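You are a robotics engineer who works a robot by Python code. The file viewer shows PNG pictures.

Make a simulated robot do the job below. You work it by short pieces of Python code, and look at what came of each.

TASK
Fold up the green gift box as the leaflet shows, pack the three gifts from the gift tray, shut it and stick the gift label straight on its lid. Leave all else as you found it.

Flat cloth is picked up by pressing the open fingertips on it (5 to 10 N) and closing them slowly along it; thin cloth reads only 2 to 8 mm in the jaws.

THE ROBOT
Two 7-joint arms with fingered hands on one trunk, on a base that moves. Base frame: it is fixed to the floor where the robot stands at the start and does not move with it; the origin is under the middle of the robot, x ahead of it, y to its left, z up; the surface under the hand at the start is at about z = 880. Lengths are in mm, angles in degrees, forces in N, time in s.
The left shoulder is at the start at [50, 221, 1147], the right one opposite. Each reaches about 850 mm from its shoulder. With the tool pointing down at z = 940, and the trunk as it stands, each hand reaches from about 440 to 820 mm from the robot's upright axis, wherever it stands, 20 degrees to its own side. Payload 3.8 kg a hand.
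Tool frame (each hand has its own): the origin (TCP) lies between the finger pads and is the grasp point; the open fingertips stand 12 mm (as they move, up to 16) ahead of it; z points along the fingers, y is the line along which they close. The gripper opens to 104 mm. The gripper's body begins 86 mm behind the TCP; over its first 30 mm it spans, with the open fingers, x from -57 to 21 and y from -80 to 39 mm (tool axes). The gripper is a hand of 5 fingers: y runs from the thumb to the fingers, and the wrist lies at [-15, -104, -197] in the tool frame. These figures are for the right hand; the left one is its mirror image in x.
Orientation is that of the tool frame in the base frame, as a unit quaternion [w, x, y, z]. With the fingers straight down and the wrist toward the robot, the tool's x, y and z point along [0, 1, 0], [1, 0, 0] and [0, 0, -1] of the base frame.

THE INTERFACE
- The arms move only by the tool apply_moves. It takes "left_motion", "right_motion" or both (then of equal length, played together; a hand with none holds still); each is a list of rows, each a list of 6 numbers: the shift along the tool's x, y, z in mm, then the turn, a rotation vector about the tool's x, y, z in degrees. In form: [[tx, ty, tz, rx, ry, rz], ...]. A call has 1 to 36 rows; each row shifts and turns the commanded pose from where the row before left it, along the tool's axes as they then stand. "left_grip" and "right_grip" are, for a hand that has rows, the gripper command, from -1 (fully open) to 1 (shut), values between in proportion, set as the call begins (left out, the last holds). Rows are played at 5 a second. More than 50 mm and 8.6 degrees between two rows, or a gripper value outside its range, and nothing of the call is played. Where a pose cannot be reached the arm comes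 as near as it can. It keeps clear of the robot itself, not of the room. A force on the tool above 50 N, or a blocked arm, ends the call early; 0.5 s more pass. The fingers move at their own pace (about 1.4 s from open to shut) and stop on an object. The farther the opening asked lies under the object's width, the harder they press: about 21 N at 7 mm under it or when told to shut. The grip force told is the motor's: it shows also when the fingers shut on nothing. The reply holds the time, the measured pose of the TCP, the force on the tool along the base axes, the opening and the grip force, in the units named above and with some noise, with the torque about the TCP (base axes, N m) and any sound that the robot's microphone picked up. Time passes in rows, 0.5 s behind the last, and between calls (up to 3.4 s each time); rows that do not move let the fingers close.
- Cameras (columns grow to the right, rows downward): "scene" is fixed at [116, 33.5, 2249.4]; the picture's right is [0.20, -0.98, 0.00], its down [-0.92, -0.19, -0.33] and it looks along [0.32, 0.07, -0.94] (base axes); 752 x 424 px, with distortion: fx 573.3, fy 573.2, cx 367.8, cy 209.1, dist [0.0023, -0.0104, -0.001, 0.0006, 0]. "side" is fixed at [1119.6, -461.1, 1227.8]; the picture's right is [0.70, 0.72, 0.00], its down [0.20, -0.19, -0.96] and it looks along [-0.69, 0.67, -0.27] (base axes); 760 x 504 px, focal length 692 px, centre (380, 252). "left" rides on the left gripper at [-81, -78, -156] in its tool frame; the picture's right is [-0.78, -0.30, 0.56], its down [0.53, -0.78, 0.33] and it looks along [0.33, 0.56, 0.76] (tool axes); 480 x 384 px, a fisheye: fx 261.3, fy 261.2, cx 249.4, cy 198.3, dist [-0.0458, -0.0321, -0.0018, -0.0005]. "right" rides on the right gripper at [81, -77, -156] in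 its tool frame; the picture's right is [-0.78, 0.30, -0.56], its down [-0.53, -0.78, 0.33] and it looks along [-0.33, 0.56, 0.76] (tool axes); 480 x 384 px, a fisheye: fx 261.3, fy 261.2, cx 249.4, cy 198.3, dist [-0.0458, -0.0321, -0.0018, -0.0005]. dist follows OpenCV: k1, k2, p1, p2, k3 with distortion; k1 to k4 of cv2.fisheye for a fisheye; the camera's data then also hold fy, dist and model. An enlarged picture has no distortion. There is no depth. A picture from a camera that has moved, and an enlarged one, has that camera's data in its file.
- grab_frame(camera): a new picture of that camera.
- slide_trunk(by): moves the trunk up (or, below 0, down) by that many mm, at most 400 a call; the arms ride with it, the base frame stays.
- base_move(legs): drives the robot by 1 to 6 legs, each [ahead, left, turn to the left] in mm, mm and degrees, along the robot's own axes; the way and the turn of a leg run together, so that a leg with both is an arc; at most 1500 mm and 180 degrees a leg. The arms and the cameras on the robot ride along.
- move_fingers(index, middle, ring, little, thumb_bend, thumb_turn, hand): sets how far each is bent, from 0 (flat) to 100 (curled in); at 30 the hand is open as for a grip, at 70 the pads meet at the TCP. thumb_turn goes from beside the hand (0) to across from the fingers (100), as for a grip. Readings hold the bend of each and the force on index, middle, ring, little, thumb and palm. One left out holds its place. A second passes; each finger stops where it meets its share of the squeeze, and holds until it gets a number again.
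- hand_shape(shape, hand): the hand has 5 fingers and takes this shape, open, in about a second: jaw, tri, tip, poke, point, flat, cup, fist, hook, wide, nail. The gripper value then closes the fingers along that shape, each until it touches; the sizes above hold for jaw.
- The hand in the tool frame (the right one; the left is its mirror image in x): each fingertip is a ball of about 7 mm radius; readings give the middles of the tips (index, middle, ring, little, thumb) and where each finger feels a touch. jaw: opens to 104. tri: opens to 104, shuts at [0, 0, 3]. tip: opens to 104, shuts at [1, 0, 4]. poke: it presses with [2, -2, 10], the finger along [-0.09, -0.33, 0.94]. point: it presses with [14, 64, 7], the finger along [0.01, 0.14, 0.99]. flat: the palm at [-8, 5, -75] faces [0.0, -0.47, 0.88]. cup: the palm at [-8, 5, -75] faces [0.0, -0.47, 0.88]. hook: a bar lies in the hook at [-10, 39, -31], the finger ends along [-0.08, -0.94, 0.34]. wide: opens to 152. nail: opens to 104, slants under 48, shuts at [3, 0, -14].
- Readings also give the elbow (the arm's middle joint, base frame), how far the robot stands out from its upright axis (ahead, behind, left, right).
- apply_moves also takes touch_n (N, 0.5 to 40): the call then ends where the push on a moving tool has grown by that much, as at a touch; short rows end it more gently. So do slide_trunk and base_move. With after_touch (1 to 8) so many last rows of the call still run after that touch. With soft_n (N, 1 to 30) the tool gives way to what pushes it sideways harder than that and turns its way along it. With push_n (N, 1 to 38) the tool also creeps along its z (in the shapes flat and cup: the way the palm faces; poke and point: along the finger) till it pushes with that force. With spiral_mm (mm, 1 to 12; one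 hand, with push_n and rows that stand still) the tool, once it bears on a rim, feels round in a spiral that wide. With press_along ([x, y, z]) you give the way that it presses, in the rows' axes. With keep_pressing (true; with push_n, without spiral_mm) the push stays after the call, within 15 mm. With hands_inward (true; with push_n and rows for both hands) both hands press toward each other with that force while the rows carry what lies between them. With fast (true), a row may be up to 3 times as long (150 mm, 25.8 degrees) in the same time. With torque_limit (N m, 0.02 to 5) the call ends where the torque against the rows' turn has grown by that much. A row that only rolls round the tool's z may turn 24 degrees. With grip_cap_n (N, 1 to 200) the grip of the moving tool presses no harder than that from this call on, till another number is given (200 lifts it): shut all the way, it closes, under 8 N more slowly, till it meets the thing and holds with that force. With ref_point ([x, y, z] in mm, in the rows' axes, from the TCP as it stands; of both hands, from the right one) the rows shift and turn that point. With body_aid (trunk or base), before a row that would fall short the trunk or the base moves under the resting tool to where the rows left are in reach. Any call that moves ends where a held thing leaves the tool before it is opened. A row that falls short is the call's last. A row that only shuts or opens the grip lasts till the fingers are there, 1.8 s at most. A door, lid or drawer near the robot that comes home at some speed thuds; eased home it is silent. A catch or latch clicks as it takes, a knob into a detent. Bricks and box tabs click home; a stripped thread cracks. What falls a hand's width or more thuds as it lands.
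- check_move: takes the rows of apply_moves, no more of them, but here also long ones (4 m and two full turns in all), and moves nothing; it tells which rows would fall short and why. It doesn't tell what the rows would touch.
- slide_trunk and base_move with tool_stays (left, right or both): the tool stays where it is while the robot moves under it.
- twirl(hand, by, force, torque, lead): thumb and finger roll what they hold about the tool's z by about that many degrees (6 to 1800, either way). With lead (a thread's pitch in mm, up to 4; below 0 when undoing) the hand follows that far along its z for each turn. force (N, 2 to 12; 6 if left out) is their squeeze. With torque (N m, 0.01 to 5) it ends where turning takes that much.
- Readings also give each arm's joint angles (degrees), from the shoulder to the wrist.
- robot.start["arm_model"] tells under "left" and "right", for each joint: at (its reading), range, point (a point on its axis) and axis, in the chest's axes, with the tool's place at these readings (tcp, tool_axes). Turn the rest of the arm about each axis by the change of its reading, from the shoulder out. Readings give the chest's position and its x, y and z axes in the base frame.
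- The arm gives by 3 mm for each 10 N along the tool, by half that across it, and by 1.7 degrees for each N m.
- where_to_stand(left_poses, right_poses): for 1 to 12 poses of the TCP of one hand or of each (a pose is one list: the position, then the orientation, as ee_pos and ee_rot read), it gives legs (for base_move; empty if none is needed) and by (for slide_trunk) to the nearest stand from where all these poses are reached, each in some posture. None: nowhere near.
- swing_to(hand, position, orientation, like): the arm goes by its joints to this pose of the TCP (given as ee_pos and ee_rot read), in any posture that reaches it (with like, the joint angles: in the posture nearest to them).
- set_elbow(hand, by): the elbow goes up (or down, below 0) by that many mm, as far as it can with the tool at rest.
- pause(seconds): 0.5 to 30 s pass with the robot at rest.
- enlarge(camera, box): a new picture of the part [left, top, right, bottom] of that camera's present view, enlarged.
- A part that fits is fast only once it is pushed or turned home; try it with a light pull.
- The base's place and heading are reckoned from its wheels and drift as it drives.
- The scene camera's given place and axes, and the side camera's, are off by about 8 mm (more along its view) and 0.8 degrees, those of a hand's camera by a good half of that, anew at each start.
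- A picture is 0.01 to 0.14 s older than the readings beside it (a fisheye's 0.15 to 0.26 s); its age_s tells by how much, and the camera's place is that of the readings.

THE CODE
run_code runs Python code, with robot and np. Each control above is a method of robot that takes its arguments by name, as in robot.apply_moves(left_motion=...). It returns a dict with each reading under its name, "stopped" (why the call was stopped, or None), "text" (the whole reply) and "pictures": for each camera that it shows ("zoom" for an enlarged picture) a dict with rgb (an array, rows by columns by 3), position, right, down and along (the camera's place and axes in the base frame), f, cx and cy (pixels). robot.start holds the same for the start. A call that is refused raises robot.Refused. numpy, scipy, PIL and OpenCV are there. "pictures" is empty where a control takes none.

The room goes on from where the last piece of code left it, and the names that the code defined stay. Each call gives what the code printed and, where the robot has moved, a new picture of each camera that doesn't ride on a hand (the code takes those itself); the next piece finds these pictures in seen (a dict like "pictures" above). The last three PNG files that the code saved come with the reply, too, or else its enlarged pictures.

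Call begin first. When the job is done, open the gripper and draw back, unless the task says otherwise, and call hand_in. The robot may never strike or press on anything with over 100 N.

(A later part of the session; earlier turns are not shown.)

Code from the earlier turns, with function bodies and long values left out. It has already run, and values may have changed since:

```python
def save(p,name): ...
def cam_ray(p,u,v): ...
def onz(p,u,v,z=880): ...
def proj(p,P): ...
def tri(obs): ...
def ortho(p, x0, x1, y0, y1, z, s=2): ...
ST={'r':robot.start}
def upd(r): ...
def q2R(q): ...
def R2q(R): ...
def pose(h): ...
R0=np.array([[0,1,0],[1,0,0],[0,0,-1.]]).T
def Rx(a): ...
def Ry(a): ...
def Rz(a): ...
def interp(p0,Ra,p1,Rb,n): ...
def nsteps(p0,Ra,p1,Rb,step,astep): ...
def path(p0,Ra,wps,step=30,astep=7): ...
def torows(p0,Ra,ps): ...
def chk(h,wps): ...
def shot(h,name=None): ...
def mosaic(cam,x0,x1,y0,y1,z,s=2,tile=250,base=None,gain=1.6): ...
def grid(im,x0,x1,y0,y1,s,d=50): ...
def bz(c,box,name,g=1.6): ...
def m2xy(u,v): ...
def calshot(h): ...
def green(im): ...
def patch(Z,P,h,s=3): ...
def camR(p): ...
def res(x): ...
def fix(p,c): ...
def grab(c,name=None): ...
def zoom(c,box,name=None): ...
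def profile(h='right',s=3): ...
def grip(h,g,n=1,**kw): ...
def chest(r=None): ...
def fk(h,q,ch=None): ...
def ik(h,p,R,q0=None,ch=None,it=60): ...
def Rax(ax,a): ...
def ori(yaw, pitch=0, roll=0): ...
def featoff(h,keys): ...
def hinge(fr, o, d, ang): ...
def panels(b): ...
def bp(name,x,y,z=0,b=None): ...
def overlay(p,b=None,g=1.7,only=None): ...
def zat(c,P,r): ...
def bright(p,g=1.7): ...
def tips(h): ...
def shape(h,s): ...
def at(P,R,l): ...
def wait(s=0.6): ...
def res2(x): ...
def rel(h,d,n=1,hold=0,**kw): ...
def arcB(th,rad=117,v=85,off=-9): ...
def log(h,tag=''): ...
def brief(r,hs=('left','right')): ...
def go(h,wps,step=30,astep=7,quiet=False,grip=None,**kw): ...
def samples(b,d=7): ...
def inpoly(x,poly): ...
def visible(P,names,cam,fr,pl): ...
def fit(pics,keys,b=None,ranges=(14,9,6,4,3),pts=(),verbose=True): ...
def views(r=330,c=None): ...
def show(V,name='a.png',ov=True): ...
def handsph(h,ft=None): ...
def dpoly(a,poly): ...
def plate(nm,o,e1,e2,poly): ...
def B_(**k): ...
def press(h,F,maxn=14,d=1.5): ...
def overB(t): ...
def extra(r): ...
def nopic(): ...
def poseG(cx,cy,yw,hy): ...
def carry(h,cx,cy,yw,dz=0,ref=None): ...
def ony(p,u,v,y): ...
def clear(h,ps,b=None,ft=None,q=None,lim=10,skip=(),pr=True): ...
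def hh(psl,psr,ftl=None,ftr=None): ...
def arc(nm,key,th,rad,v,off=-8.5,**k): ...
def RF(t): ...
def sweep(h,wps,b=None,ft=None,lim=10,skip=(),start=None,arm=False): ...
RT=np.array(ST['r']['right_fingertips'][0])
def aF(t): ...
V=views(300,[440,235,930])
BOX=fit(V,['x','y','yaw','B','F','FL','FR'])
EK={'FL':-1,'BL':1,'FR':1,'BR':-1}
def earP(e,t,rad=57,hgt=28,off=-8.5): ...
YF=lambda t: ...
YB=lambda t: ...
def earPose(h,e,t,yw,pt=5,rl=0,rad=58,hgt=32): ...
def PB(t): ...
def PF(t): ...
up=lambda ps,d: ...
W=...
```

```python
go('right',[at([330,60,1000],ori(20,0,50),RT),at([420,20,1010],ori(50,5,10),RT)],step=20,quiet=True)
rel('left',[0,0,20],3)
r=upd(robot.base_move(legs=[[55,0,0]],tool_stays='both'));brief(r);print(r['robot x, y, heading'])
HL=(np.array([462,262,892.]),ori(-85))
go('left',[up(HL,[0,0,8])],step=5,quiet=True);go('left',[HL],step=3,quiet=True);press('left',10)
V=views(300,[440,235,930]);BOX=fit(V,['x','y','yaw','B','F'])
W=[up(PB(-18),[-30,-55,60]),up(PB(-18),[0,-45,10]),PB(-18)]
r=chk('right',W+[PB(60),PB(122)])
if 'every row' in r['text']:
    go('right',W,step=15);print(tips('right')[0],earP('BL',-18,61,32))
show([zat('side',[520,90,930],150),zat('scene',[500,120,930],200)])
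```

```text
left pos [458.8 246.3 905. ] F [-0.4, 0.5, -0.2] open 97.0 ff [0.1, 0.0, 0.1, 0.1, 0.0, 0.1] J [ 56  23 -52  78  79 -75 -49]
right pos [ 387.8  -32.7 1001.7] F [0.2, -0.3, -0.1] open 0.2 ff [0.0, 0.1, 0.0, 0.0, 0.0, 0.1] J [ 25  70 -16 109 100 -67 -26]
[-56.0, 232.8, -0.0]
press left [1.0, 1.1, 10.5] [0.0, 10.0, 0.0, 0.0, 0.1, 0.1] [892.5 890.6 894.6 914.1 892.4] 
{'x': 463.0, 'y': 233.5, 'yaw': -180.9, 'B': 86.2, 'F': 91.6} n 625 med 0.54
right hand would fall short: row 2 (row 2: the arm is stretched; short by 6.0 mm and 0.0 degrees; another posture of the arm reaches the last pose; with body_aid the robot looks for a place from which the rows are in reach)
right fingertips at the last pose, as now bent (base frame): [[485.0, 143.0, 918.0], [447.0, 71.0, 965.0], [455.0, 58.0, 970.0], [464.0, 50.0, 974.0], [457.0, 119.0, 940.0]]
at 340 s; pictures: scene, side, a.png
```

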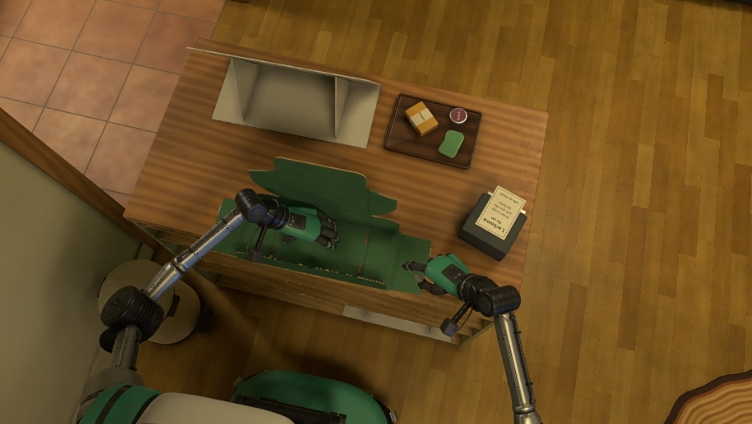

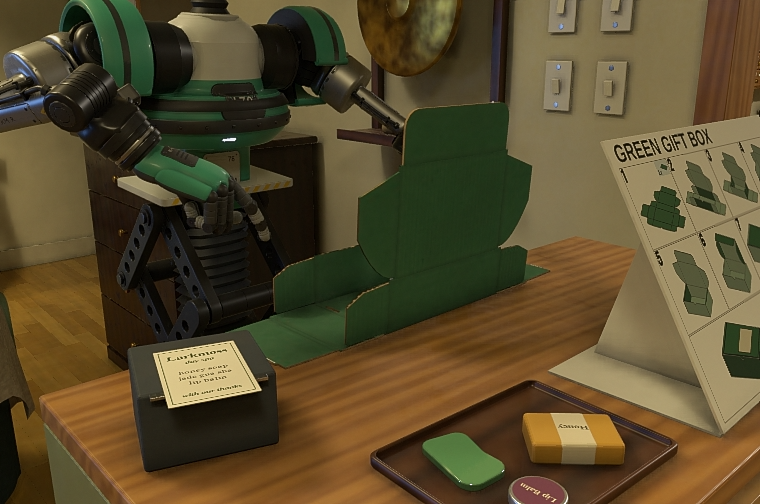

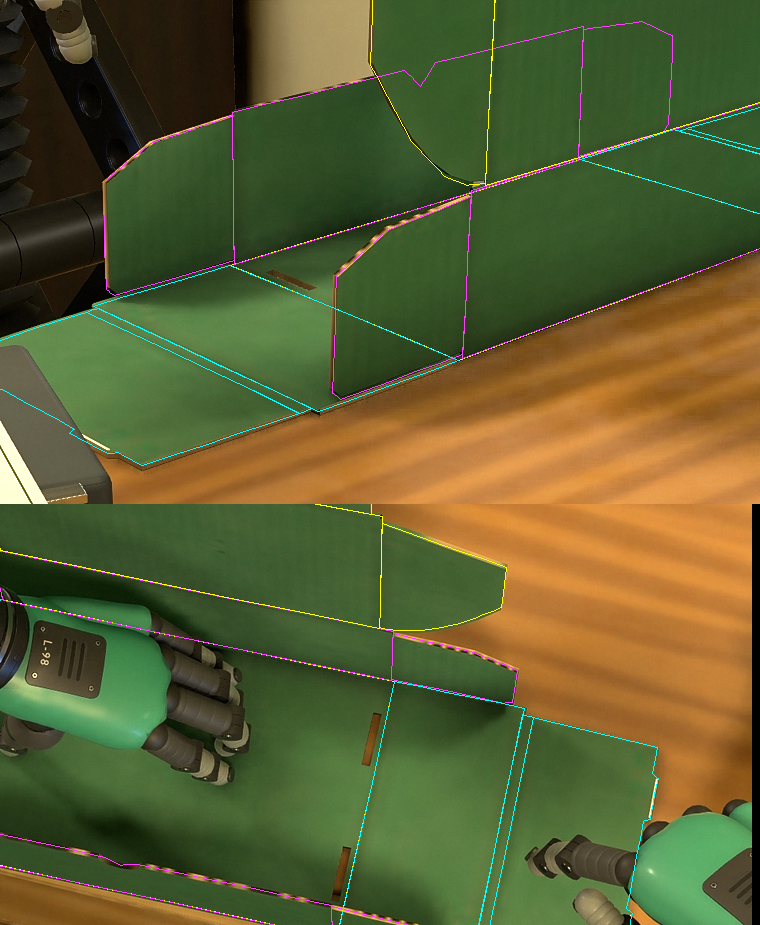

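```python
def PB(t): return earPose('right','BL',t,np.interp(t,[0,60,120],[67,58,45]),8,np.interp(t,[0,60],[5,0]),rad=np.interp(t,[0,40],[61,58]))
W=[up(PB(-20),[-30,-45,60]),up(PB(-20),[0,-35,10]),PB(-20)];sweep('right',W,arm=True)
r=chk('right',W+[PB(60),PB(122)])
assert 'every row' in r['text']
go('right',W,step=15,quiet=True)
for seg in((-10,0,10,20,30),(40,50,60,70,80,90),(100,110,118)):
    go('right',[PB(t) for t in seg],step=5,quiet=True);log('right',seg[-1])
BOX['BL']=115
V=[zat('scene',[470,170,930],220),zat('side',[480,150,930],200),zat('left',[470,130,920],130)];BOX=fit(V,['x','y','yaw','B','F','BL']);show(V[::2])
```

```text
sweep right {}
every row is in reach
right fingertips at the last pose, as now bent (base frame): [[485.0, 143.0, 918.0], [447.0, 71.0, 965.0], [455.0, 58.0, 970.0], [464.0, 50.0, 974.0], [457.0, 119.0, 940.0]]
30 [514.1  65.8 916.3] F [0.0, 0.4, 0.1] ff [1.0, 0.1, 0.1, 0.1, 0.1, 0.0] | other F [0.8, 2.4, 10.7] 
90 [480.3 110.1 916.3] F [0.8, -0.6, 0.0] ff [0.4, 0.0, 0.1, 0.0, 0.0, 0.1] | other F [0.5, 1.7, 9.8] 
118 [483.4 138.7 917.1] F [-0.5, -0.8, 1.0] ff [0.6, 0.0, 0.0, 0.0, 0.0, 0.0] | other F [1.2, 1.2, 10.3] 
{'x': 463.0, 'y': 234.0, 'yaw': -181.0, 'B': 85.5, 'F': 91.9, 'BL': 117.4} n 638 med 0.6
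at 357 s; pictures: scene, side, a.png
```

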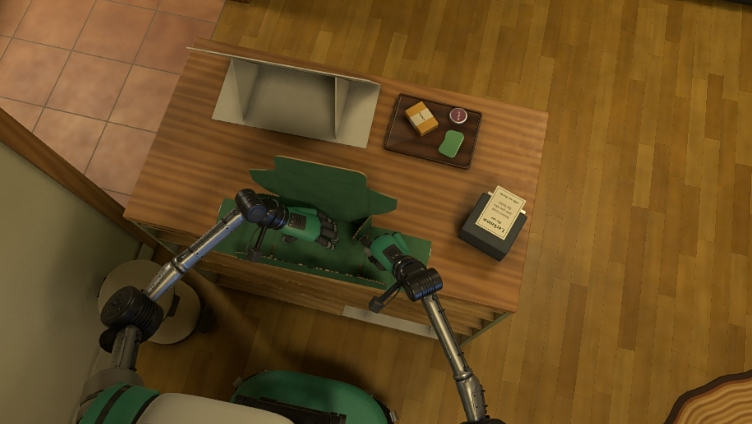

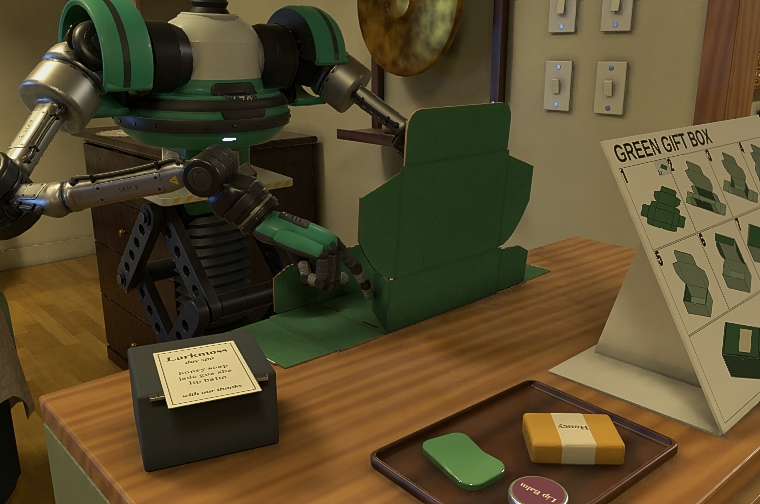

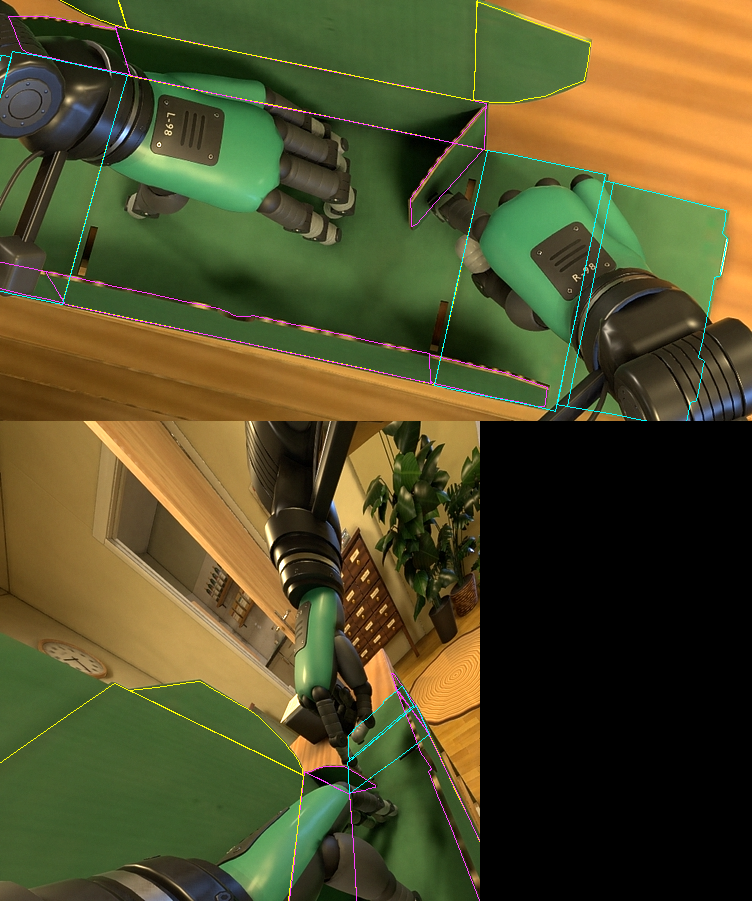

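```python
go('right',[PB(t) for t in (105,90,75,65)],step=6,quiet=True);log('right')
BOX['BL']=87
V=[zat('scene',[470,170,930],220),zat('side',[480,150,930],200)];BOX=fit(V,['x','y','yaw','B','F','BL'])
W=[up(PB(65),[0,-40,70]),up(PF(-20),[0,-25,70]),PF(-20)];sweep('right',W,arm=True)
go('right',W,step=15,quiet=True)
for seg in((-10,0,10,20,30),(40,50,60,70,80,90),(100,110,118)):
    go('right',[PF(t) for t in seg],step=5,quiet=True);log('right',seg[-1])
BOX['FL']=115
V=[zat('scene',[470,170,930],220),zat('side',[480,150,930],200)];BOX=fit(V,['x','y','yaw','B','F','BL','FL'])
go('right',[PF(t) for t in (105,90,75,60)],step=6,quiet=True);go('right',[up(PF(60),[0,-50,60])],step=15,quiet=True)
BOX['FL']=87
V=[zat('scene',[470,170,930],220),zat('side',[480,150,930],200),zat('right',[460,130,920],130)];BOX=fit(V,['x','y','yaw','B','F','BL','FL']);show(V)
```

```text
[488.6  89.8 916.3] F [0.2, 0.2, -0.9] ff [0.1, 0.0, 0.1, 0.0, 0.0, 0.1] | other F [-0.3, 2.3, 10.1] 
{'x': 463.1, 'y': 233.8, 'yaw': -181.0, 'B': 85.2, 'F': 91.6, 'BL': 79.7} n 462 med 0.61
  sweep right {}
30 [407.6  63.7 916.4] F [0.3, -0.3, 0.5] ff [1.0, 0.0, 0.1, 0.0, 0.0, 0.1] | other F [0.8, 1.8, 10.7] 
90 [448.1 114.  911.6] F [-1.0, -0.5, 0.4] ff [0.7, 0.1, 0.0, 0.0, 0.1, 0.1] | other F [0.7, 1.7, 10.5] 
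118 [441.3 137.2 912. ] F [-0.9, -0.8, 0.5] ff [0.6, 0.0, 0.1, 0.0, 0.0, 0.1] | other F [0.3, 1.2, 9.8] 
{'x': 463.1, 'y': 233.8, 'yaw': -181.0, 'B': 85.2, 'F': 92.0, 'BL': 79.2, 'FL': 114.1} n 456 med 0.61
{'x': 463.3, 'y': 234.1, 'yaw': -181.0, 'B': 85.5, 'F': 90.8, 'BL': 80.1, 'FL': 79.8} n 692 med 0.75
at 381 s; pictures: scene, side, a.png
```

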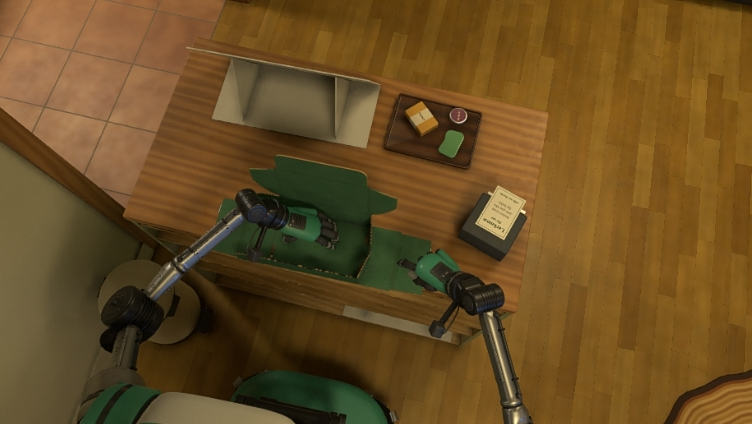

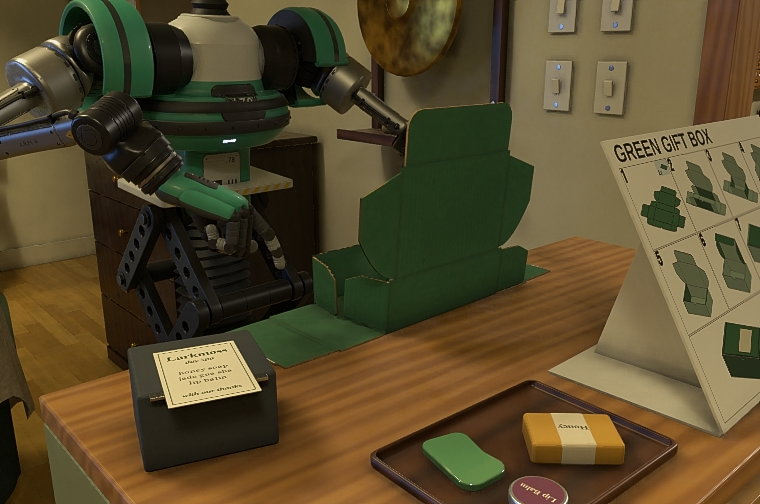

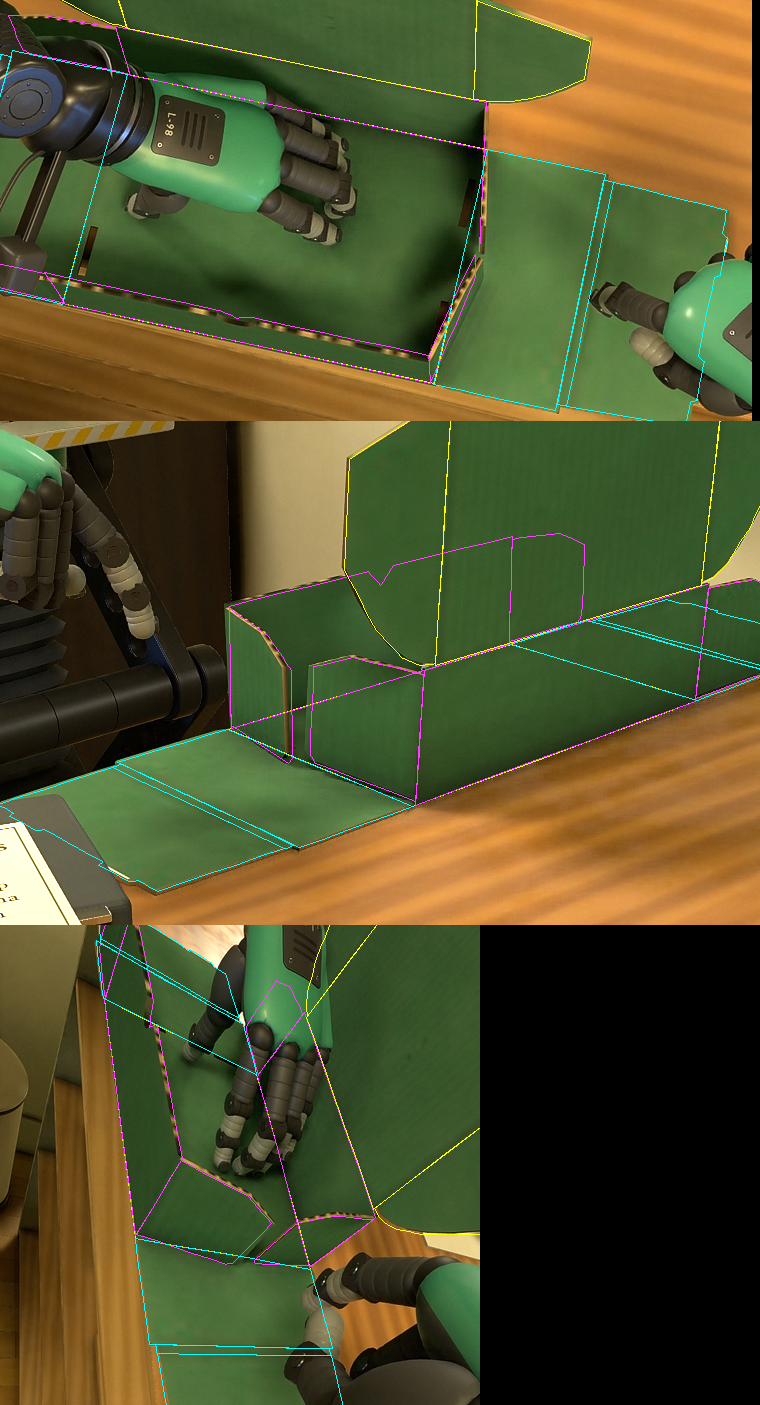

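```python
go('right',[up(PF(62),[0,-20,10]),PF(65)],step=12,quiet=True)
go('right',[PF(t) for t in (80,95,110,120,127)],step=5,quiet=True);log('right')
go('right',[PF(t) for t in (110,95,80,65)],step=6,quiet=True)
go('right',[up(PB(65),[0,-8,0]),PB(68)],step=10,quiet=True)
sweep('right',[PB(t) for t in (80,95,110,120,127)],B_(FL=88,BL=135))
go('right',[PB(t) for t in (80,95,110,120,126)],step=5,quiet=True);log('right')
go('right',[PB(t) for t in (110,95,80,65)]+[up(PB(65),[-20,-50,60])],step=7,quiet=True)
BOX['FL']=BOX['BL']=88
V=[zat('scene',[470,170,930],220),zat('side',[480,150,930],200),zat('right',[460,130,920],130)];BOX=fit(V,['x','y','yaw','B','F','BL','FL']);show(V[:1])
```

```text
[438.5 147.5 910.1] F [0.6, -0.9, 0.4] ff [0.6, 0.1, 0.0, 0.0, 0.1, 0.1] | other F [0.5, 1.8, 11.2] 
  sweep right {'FL': (-9.0, 'thumb1', 10), 'BL': (8.0, 'indexT', 10)}
 [489.4 148.8 915.7] F [-0.9, -1.5, -0.6] ff [0.9, 0.1, 0.0, 0.0, 0.1, 0.0] | other F [0.1, 1.2, 9.7] 
{'x': 462.5, 'y': 234.6, 'yaw': -180.8, 'B': 84.2, 'F': 87.4, 'BL': 93.1, 'FL': 89.5} n 734 med 0.72
at 403 s; pictures: scene, side, a.png
```

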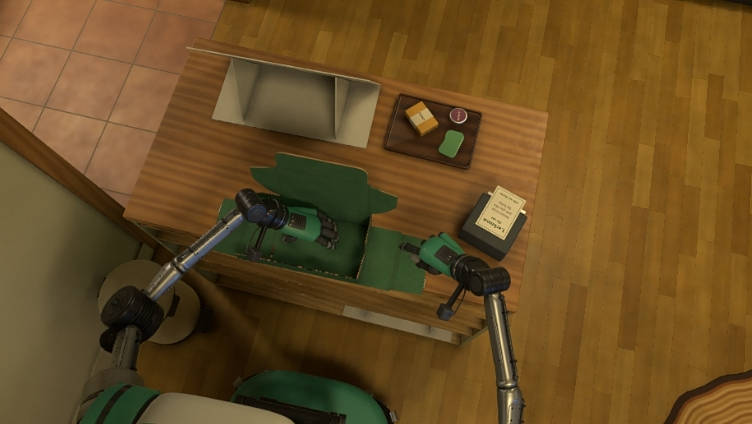

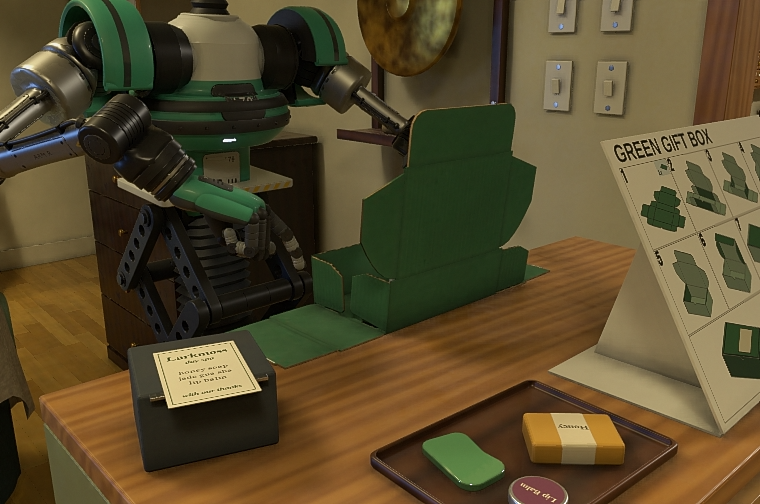

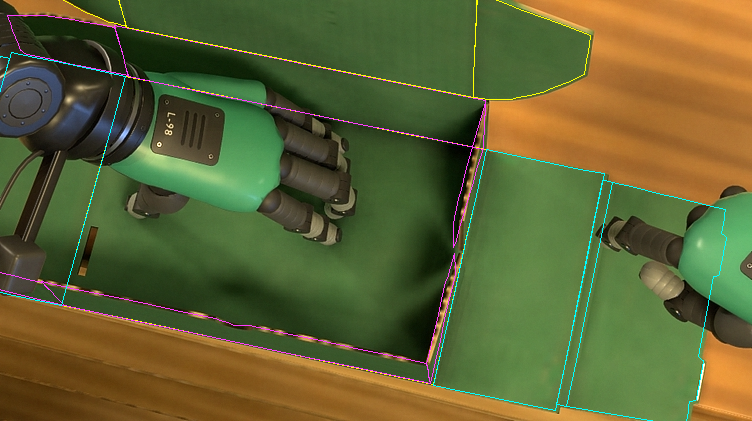

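```python
rel('left',[0,0,15],3)
W=[up(pose('left'),[-5,0,100]),([420,480,1030],ori(-55))];sweep('left',W,arm=True);go('left',W,step=20,quiet=True)
r=shape('left','point')
go('right',[up(pose('right'),[-20,0,30])],quiet=True)
shape('right','jaw');grip('right',-1)
HR=(np.array([460,208,892.]),ori(84))
W=[up(HR,[-5,-40,110]),up(HR,[0,0,100]),up(HR,[0,0,8])];sweep('right',W,arm=True);chk('right',W)
def PBl(t): return earPose('left','BR',t,-np.interp(t,[0,60,120],[67,58,45]),8,-np.interp(t,[0,60],[5,0]),rad=np.interp(t,[0,40],[61,58]))
def PFl(t): return earPose('left','FR',t,-55)
Wl=[up(PBl(-20),[-30,45,60]),up(PBl(-20),[0,35,10]),PBl(-20)];sweep('left',Wl,arm=True);chk('left',Wl+[PBl(60),PBl(125)])
print(hh(PBl(126),HR),hh(PFl(126),HR));clear('right',HR,B_(BR=126,FR=126))
```

```text
sweep left {}
  sweep right {'base': (6.0, 'thumbT', 42), 'table': (10.0, 'thumbT', 42)}
every row is in reach
right fingertips at the last pose, as now bent (base frame): [[460.0, 269.0, 898.0], [477.0, 267.0, 896.0], [494.0, 265.0, 900.0], [507.0, 259.0, 917.0], [453.0, 150.0, 898.0]]
  sweep left {'BR': (8.0, 'thumbT', 29)}
every row is in reach
left fingertips at the last pose, as now bent (base frame): [[493.0, 321.0, 919.0], [457.0, 389.0, 970.0], [466.0, 402.0, 975.0], [473.0, 411.0, 979.0], [467.0, 340.0, 945.0]]
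indexT/middle2:39 indexT/index2:48
  clear right base:thumbT:-2 base:middleT:-1 table:thumbT:2 table:middleT:2
at 412 s; pictures: scene, side
```

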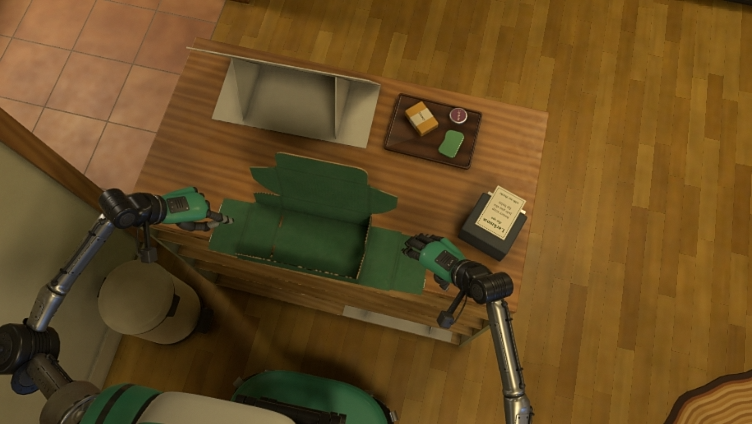

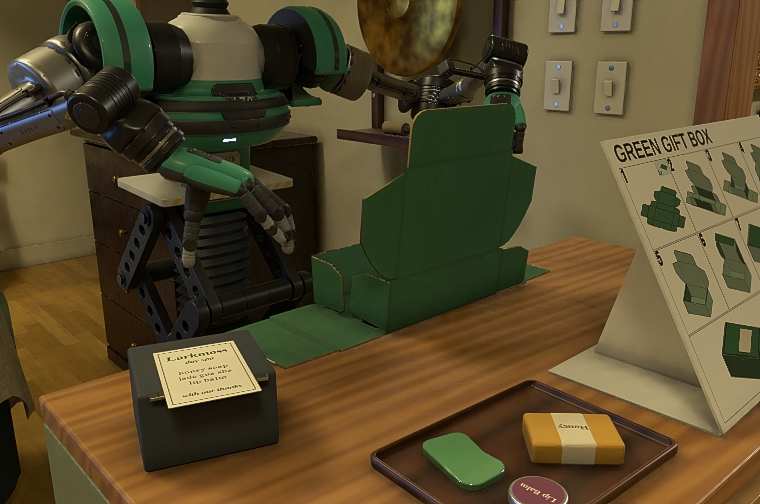

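```python
go('right',W,step=20,quiet=True);go('right',[HR],step=3,quiet=True);press('right',9)
V=views(330,[460,235,950]);BOX=fit(V,['x','y','yaw','B','F','lid'])
Wl=[up(PBl(-20),[-30,45,60]),up(PBl(-20),[0,35,10]),PBl(-20)]
go('left',Wl,step=15,quiet=True)
for seg in((-10,0,10,20,30),(40,50,60,70,80,90),(100,110,118,124)):
    go('left',[PBl(t) for t in seg],step=5,quiet=True);log('left',seg[-1])
go('left',[PBl(t) for t in (110,95,80,65)],step=7,quiet=True)
W=[up(PBl(65),[0,40,70]),up(PFl(-20),[0,25,70]),PFl(-20)]
BOX['BR']=88;sweep('left',W,arm=True)
V=[zat('scene',[470,320,930],220),zat('left',[480,350,920],130),zat('right',[480,350,920],130)];BOX=fit(V,['x','y','yaw','B','F','BR']);show(V[:1])
```

```text
press right [1.4, -3.3, 10.0] [0.0, 9.2, 0.1, 0.0, 0.3, 0.1] [892.5 891.  894.5 911.9 890.5] 
{'x': 462.6, 'y': 233.3, 'yaw': -181.0, 'B': 83.9, 'F': 87.2, 'lid': -0.0} n 671 med 0.45
30 [523.  397.8 917.7] F [1.0, 0.3, 0.6] ff [1.2, 0.1, 0.1, 0.1, 0.1, 0.0] | other F [-1.8, -3.3, 10.3] 
90 [485.1 354.4 918.3] F [-1.2, 0.3, 0.0] ff [0.7, 0.0, 0.0, 0.0, 0.1, 0.1] | other F [-0.9, -3.2, 8.9] 
124 [491.8 319.8 919.3] F [-0.5, 0.4, 1.5] ff [0.9, 0.1, 0.0, 0.0, 0.1, 0.0] | other F [-0.2, -3.0, 9.3] 
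  sweep left {}
{'x': 463.8, 'y': 233.7, 'yaw': -180.6, 'B': 84.8, 'F': 89.3, 'BR': 90.9} n 680 med 0.72
at 446 s; pictures: scene, side, a.png
```

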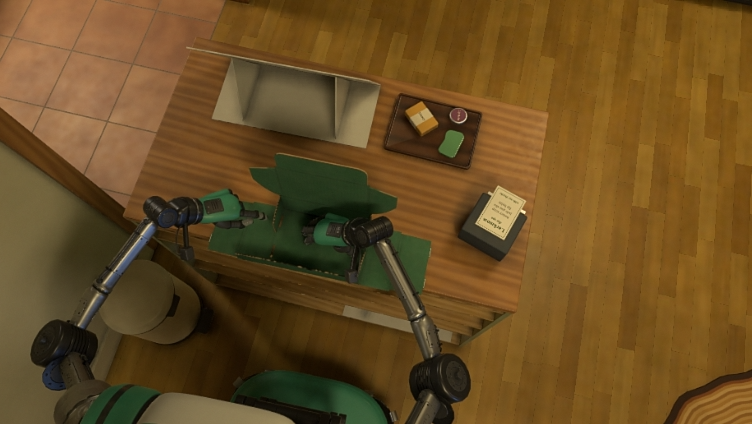

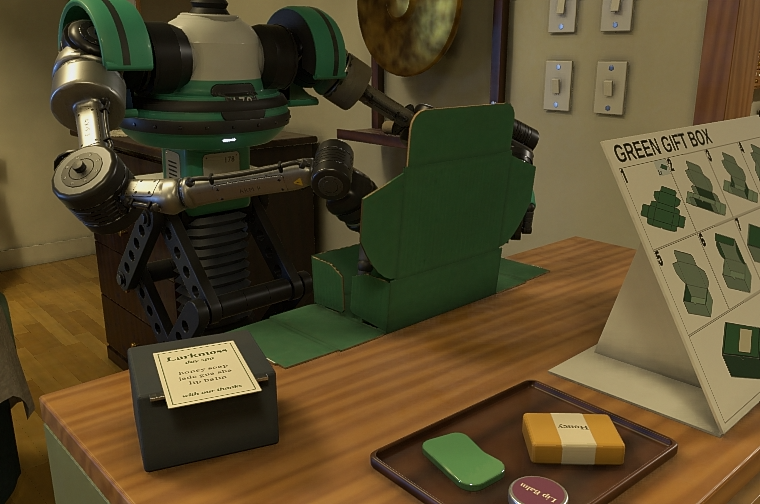

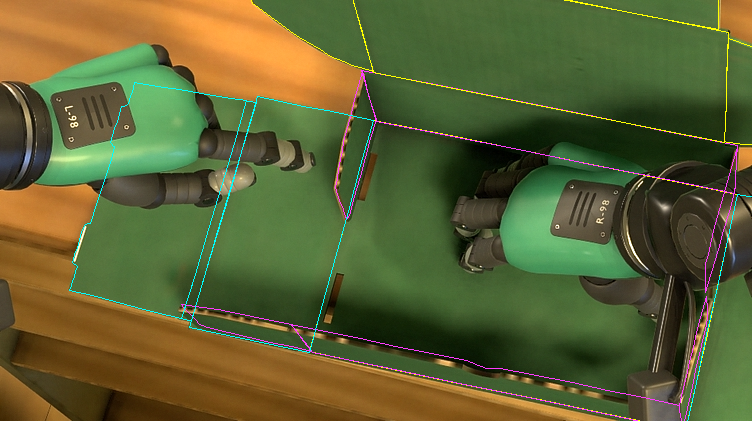

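```python
V=views(330,[460,235,950]);BOX=fit(V,['x','y','yaw','B','F','lid','BR'])
W=[up(PBl(65),[0,40,70]),up(PFl(-20),[0,25,70]),PFl(-20)]
go('left',W,step=15,quiet=True)
for seg in((-10,0,10,20,30),(40,50,60,70,80,90),(100,110,118,125)):
    go('left',[PFl(t) for t in seg],step=5,quiet=True);log('left',seg[-1])
go('left',[PFl(t) for t in (110,95,80,65)]+[up(PFl(60),[0,60,70])],step=7,quiet=True)
BOX['FR']=88
V=[zat('scene',[470,250,930],260),zat('side',[470,235,950],260)];BOX=fit(V,['x','y','yaw','B','F','BR','FR','FL','BL'])
p=zat('left',[460,330,920],150);fit([p],['x','y','z','B','F','BR','FR']);show([V[0],p])
```

```text
{'x': 462.8, 'y': 233.8, 'yaw': -181.0, 'B': 84.0, 'F': 89.7, 'lid': 0.4, 'BR': 90.6} n 666 med 0.43
30 [412.8 399.8 915.5] F [-1.4, 0.7, -0.7] ff [0.9, 0.1, 0.0, 0.0, 0.0, 0.0] | other F [0.0, -1.0, 8.8] 
90 [449.  357.  912.4] F [0.1, -0.1, 0.4] ff [0.7, 0.0, 0.0, 0.0, 0.0, 0.0] | other F [0.0, 0.2, 8.6] 
125 [441.3 321.5 914.6] F [0.7, 0.4, 0.4] ff [0.7, 0.0, 0.0, 0.1, 0.1, 0.1] | other F [-0.6, -1.6, 8.2] 
{'x': 462.7, 'y': 234.0, 'yaw': -180.9, 'B': 84.2, 'F': 90.2, 'BR': 90.8, 'FR': 88.7, 'FL': 92.3, 'BL': 90.5} n 594 med 0.47
{'x': 463.9, 'y': 234.0, 'z': 882.3, 'B': 83.4, 'F': 87.2, 'BR': 90.5, 'FR': 86.2} n 283 med 0.58
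at 475 s; pictures: scene, side, a.png
```

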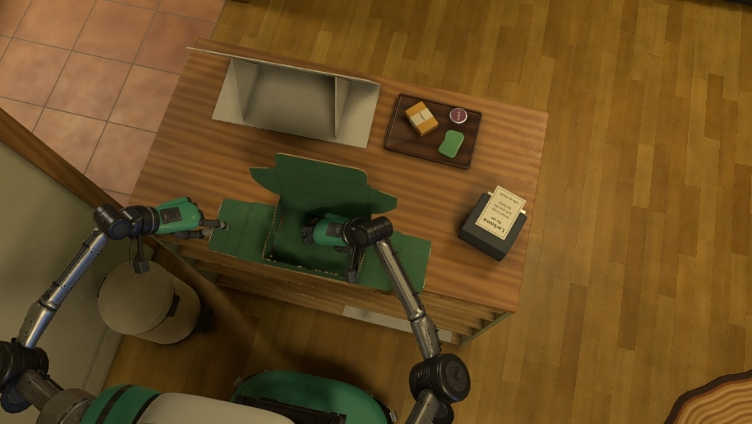

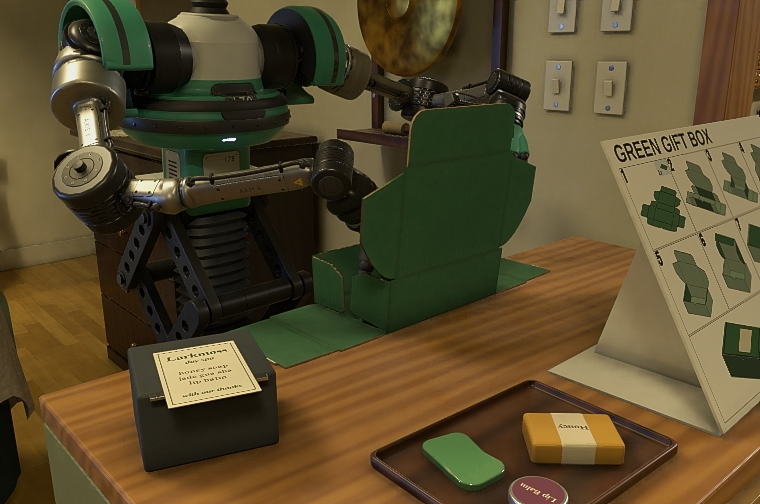

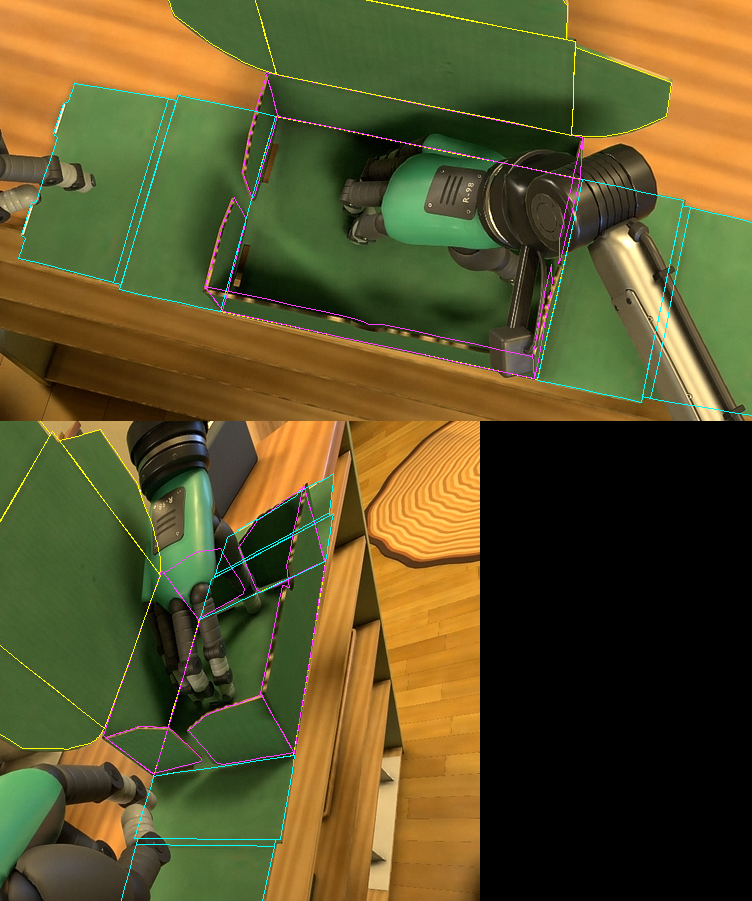

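```python
BOX['F']=88
LT=np.array(ST['r']['left_fingertips'][0])
# robot-left side is the box's R side; local y there runs toward the front wall for R, toward the back for L
def sideP(s,t,rad,front,off=-8.5,roll=0):
    k=1 if s=='R' else -1
    return bp('R'+s,rad-80,k*front,off,B_(**{'S'+s:t,'R'+s:roll}))
print(sideP('R',0,128,52),sideP('L',0,128,52))
def SLp(t,front=54): return at(sideP('R',t,128,front),Rz(-8)@Ry(-4)@Rx(-93+max(0,t-15)*0.45)@R0,LT)
q=None
for t in(-8,0,15,30,50,70,90):
    ps=SLp(t);q,er,a,el=ik('left',*ps,q);print(t,sideP('R',t,128,54),q.round(),round(er,1),hh(ps,pose('right')),clear('left',ps,B_(SR=max(t,0)),q=q,pr=False))
W=[at([340,520,990],ori(-20,0,-45),LT),up(SLp(-9),[-70,20,30]),up(SLp(-9),[-50,10,0]),SLp(-9)];sweep('left',W,arm=True);chk('left',W+[SLp(30),SLp(90)])
```

```text
[414.7 477.9 873.1] [406.7  -8.1 873.1]
-8 [412.7 475.5 855.4] [  6.  20.  15.  60. 116. -88. -23.] 0.0 indexT/indexT:201 []
0 [412.7 477.9 873.1] [  5.  19.  19.  65. 114. -88. -19.] 0.0 indexT/indexT:201 ['RR:indexT:0', 'RR:index3:1', 'table:indexT:9']
15 [412.7 475.7 906.5] [  2.  19.  20.  74. 114. -86. -13.] 0.0 indexT/indexT:198 ['RR:indexT:0', 'RR:index3:3']
30 [412.5 465.  938.2] [ -3.  20.  20.  87. 111. -80.  -7.] 0.0 indexT/middle1:192 ['RR:indexT:-0', 'RR:index3:4']
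50 [412.  438.7 974.2] [ -6.  24.  19. 102. 105. -73.   0.] 0.0 indexT/middle1:172 ['RR:indexT:-0', 'RR:index3:5']
70 [411.4 401.7 999. ] [ -8.  28.  15. 115.  96. -66.   9.] 0.0 indexT/middle1:147 ['RR:indexT:-0', 'RR:index3:6']
90 [ 410.7  358.4 1009.6] [ -8.  34.   8. 124.  85. -59.  20.] 0.0 indexT/index1:111 ['RR:indexT:0', 'RR:index3:6']
  sweep left {}
every row is in reach
left fingertips at the last pose, as now bent (base frame): [[411.0, 360.0, 1009.0], [351.0, 431.0, 1013.0], [351.0, 443.0, 1003.0], [352.0, 452.0, 995.0], [382.0, 385.0, 1024.0]]
at 475 s; pictures: scene, side
```

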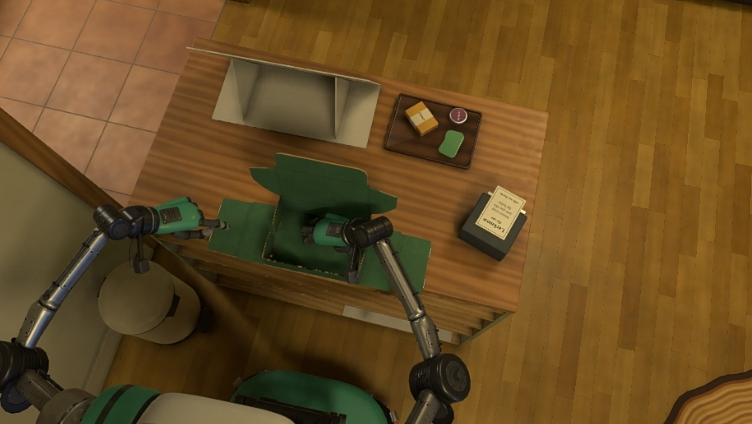

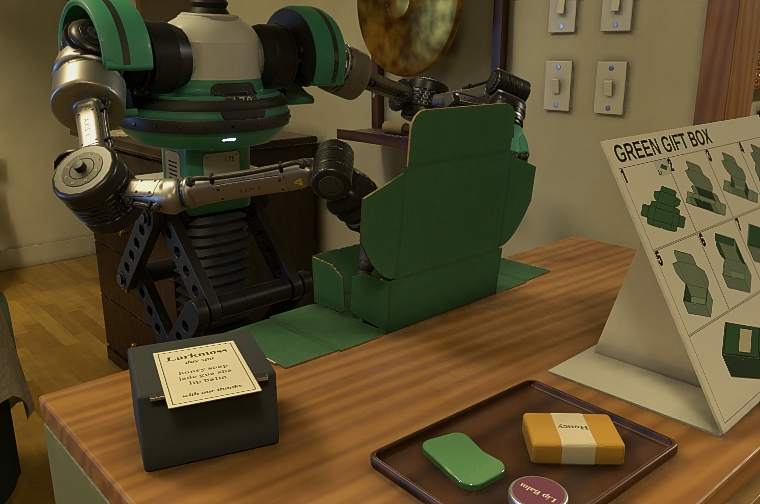

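```python
press('right',11)
go('left',W[:3],step=20,quiet=True);go('left',W[3:],step=5,quiet=True,touch_n=3)
go('left',[SLp(t) for t in(-3,3,10,20,30)],step=5,quiet=True);log('left',30)
go('left',[SLp(t,f) for t,f in((40,40),(50,25),(60,15),(70,10),(80,10),(90,10),(95,10))],step=6,quiet=True);log('left',95)
BOX.update(SR=88,RR=15)
V=[zat('scene',[470,300,950],240),zat('right',[460,350,950],150),zat('left',[460,330,950],150)];BOX=fit(V,['x','y','yaw','B','F','SR','RR']);show(V[:2])
```

```text
press right [1.4, -2.8, 14.4] [0.0, 13.1, 0.0, 0.0, 0.6, 0.0] [892.3 890.2 894.5 912.3 888.8] 
30 [412.4 464.2 937.6] F [-0.4, 0.6, -0.2] ff [0.9, 0.1, 0.0, 0.1, 0.0, 0.0] | other F [1.2, -2.0, 13.0] 
95 [ 457.1  347.3 1011. ] F [0.2, 1.1, 1.2] ff [1.2, 0.0, 0.1, 0.1, 0.1, 0.0] | other F [0.8, 0.3, 13.2] 
{'x': 464.3, 'y': 235.1, 'yaw': -180.7, 'B': 84.2, 'F': 89.8, 'SR': 93.6, 'RR': 9.8} n 807 med 0.86
at 501 s; pictures: scene, side, a.png
```

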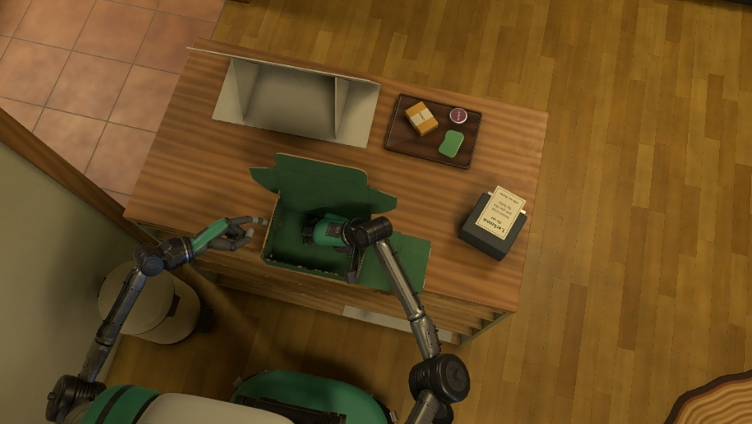

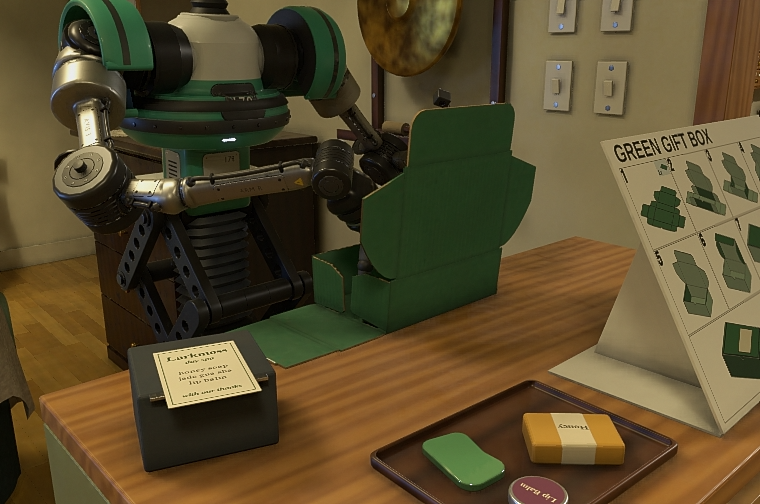

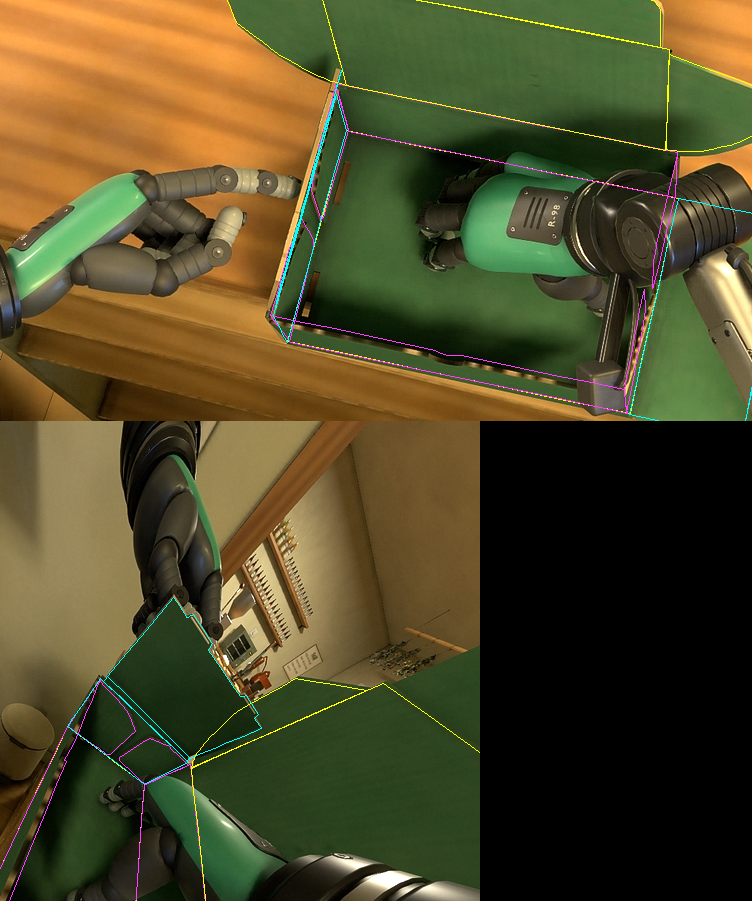

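```python
BOX.update(x=463,y=234,yaw=-180.9,F=88,SR=91)
def RLp(f): return at(bp('RR',50,5,-8.5,B_(RR=f)),Rz(-8)@Ry(-4)@Rx(-57+max(0,f-10)*0.3)@R0,LT)
q=None
for f in(15,40,60,80):
    ps=RLp(f);q,er,a,el=ik('left',*ps,q);print(f,q.round(),round(er,1),hh(ps,pose('right')),clear('left',ps,B_(RR=f),q=q,pr=False),clear('right',pose('right'),B_(RR=f),skip=('base','table'),pr=False))
for f in(20,35,50,65,78):
    go('left',[RLp(f-7),RLp(f)],step=5,quiet=True);log('left',f)
BOX.update(RR=75)
V=[zat('scene',[470,300,950],240),zat('right',[440,340,950],90),zat('left',[420,340,950],90)];BOX=fit(V[:1],['x','y','yaw','SR','RR']);show(V)
```

```text
15 [  6.  41.  -5. 117.  81. -53.  26.] 0.0 indexT/middle1:86 ['RR:indexT:0', 'RR:index3:7'] []
40 [ 11.  45. -13. 121.  70. -52.  35.] 0.0 indexT/middle1:64 ['RR:indexT:0', 'RR:index3:7'] []
60 [ 16.  47. -20. 122.  61. -52.  42.] 0.0 indexT/middle1:46 ['RR:indexT:0', 'RR:index3:7'] []
80 [ 20.  48. -27. 123.  53. -54.  47.] 0.0 indexT/middle1:30 ['RR:indexT:0', 'RR:index3:6'] []
20 [ 462.   338.7 1011.8] F [-0.1, 1.8, -0.5] ff [1.6, 0.0, 0.1, 0.1, 0.0, 0.0] | other F [0.9, -1.8, 14.1] 
35 [ 459.6  322.7 1006.1] F [-0.2, 2.1, 0.7] ff [1.7, 0.0, 0.0, 0.0, 0.0, 0.0] | other F [-0.5, -1.1, 13.1] 
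50 [459.7 313.3 999.3] F [-0.2, 1.5, 0.4] ff [2.0, 0.1, 0.1, 0.1, 0.0, 0.2] | other F [1.7, -1.1, 13.7] 
65 [459.4 302.9 986.9] F [0.5, 1.3, 1.2] ff [1.9, 0.1, 0.1, 0.0, 0.0, 0.0] | other F [0.3, -2.1, 14.2] 
78 [459.6 297.8 979.7] F [0.6, 0.8, 0.5] ff [1.5, 0.0, 0.0, 0.0, 0.0, 0.0] | other F [0.9, -1.5, 12.9] 
{'x': 463.9, 'y': 234.5, 'yaw': -180.9, 'SR': 87.6, 'RR': 87.8} n 203 med 0.51
at 519 s; pictures: scene, side, a.png
```

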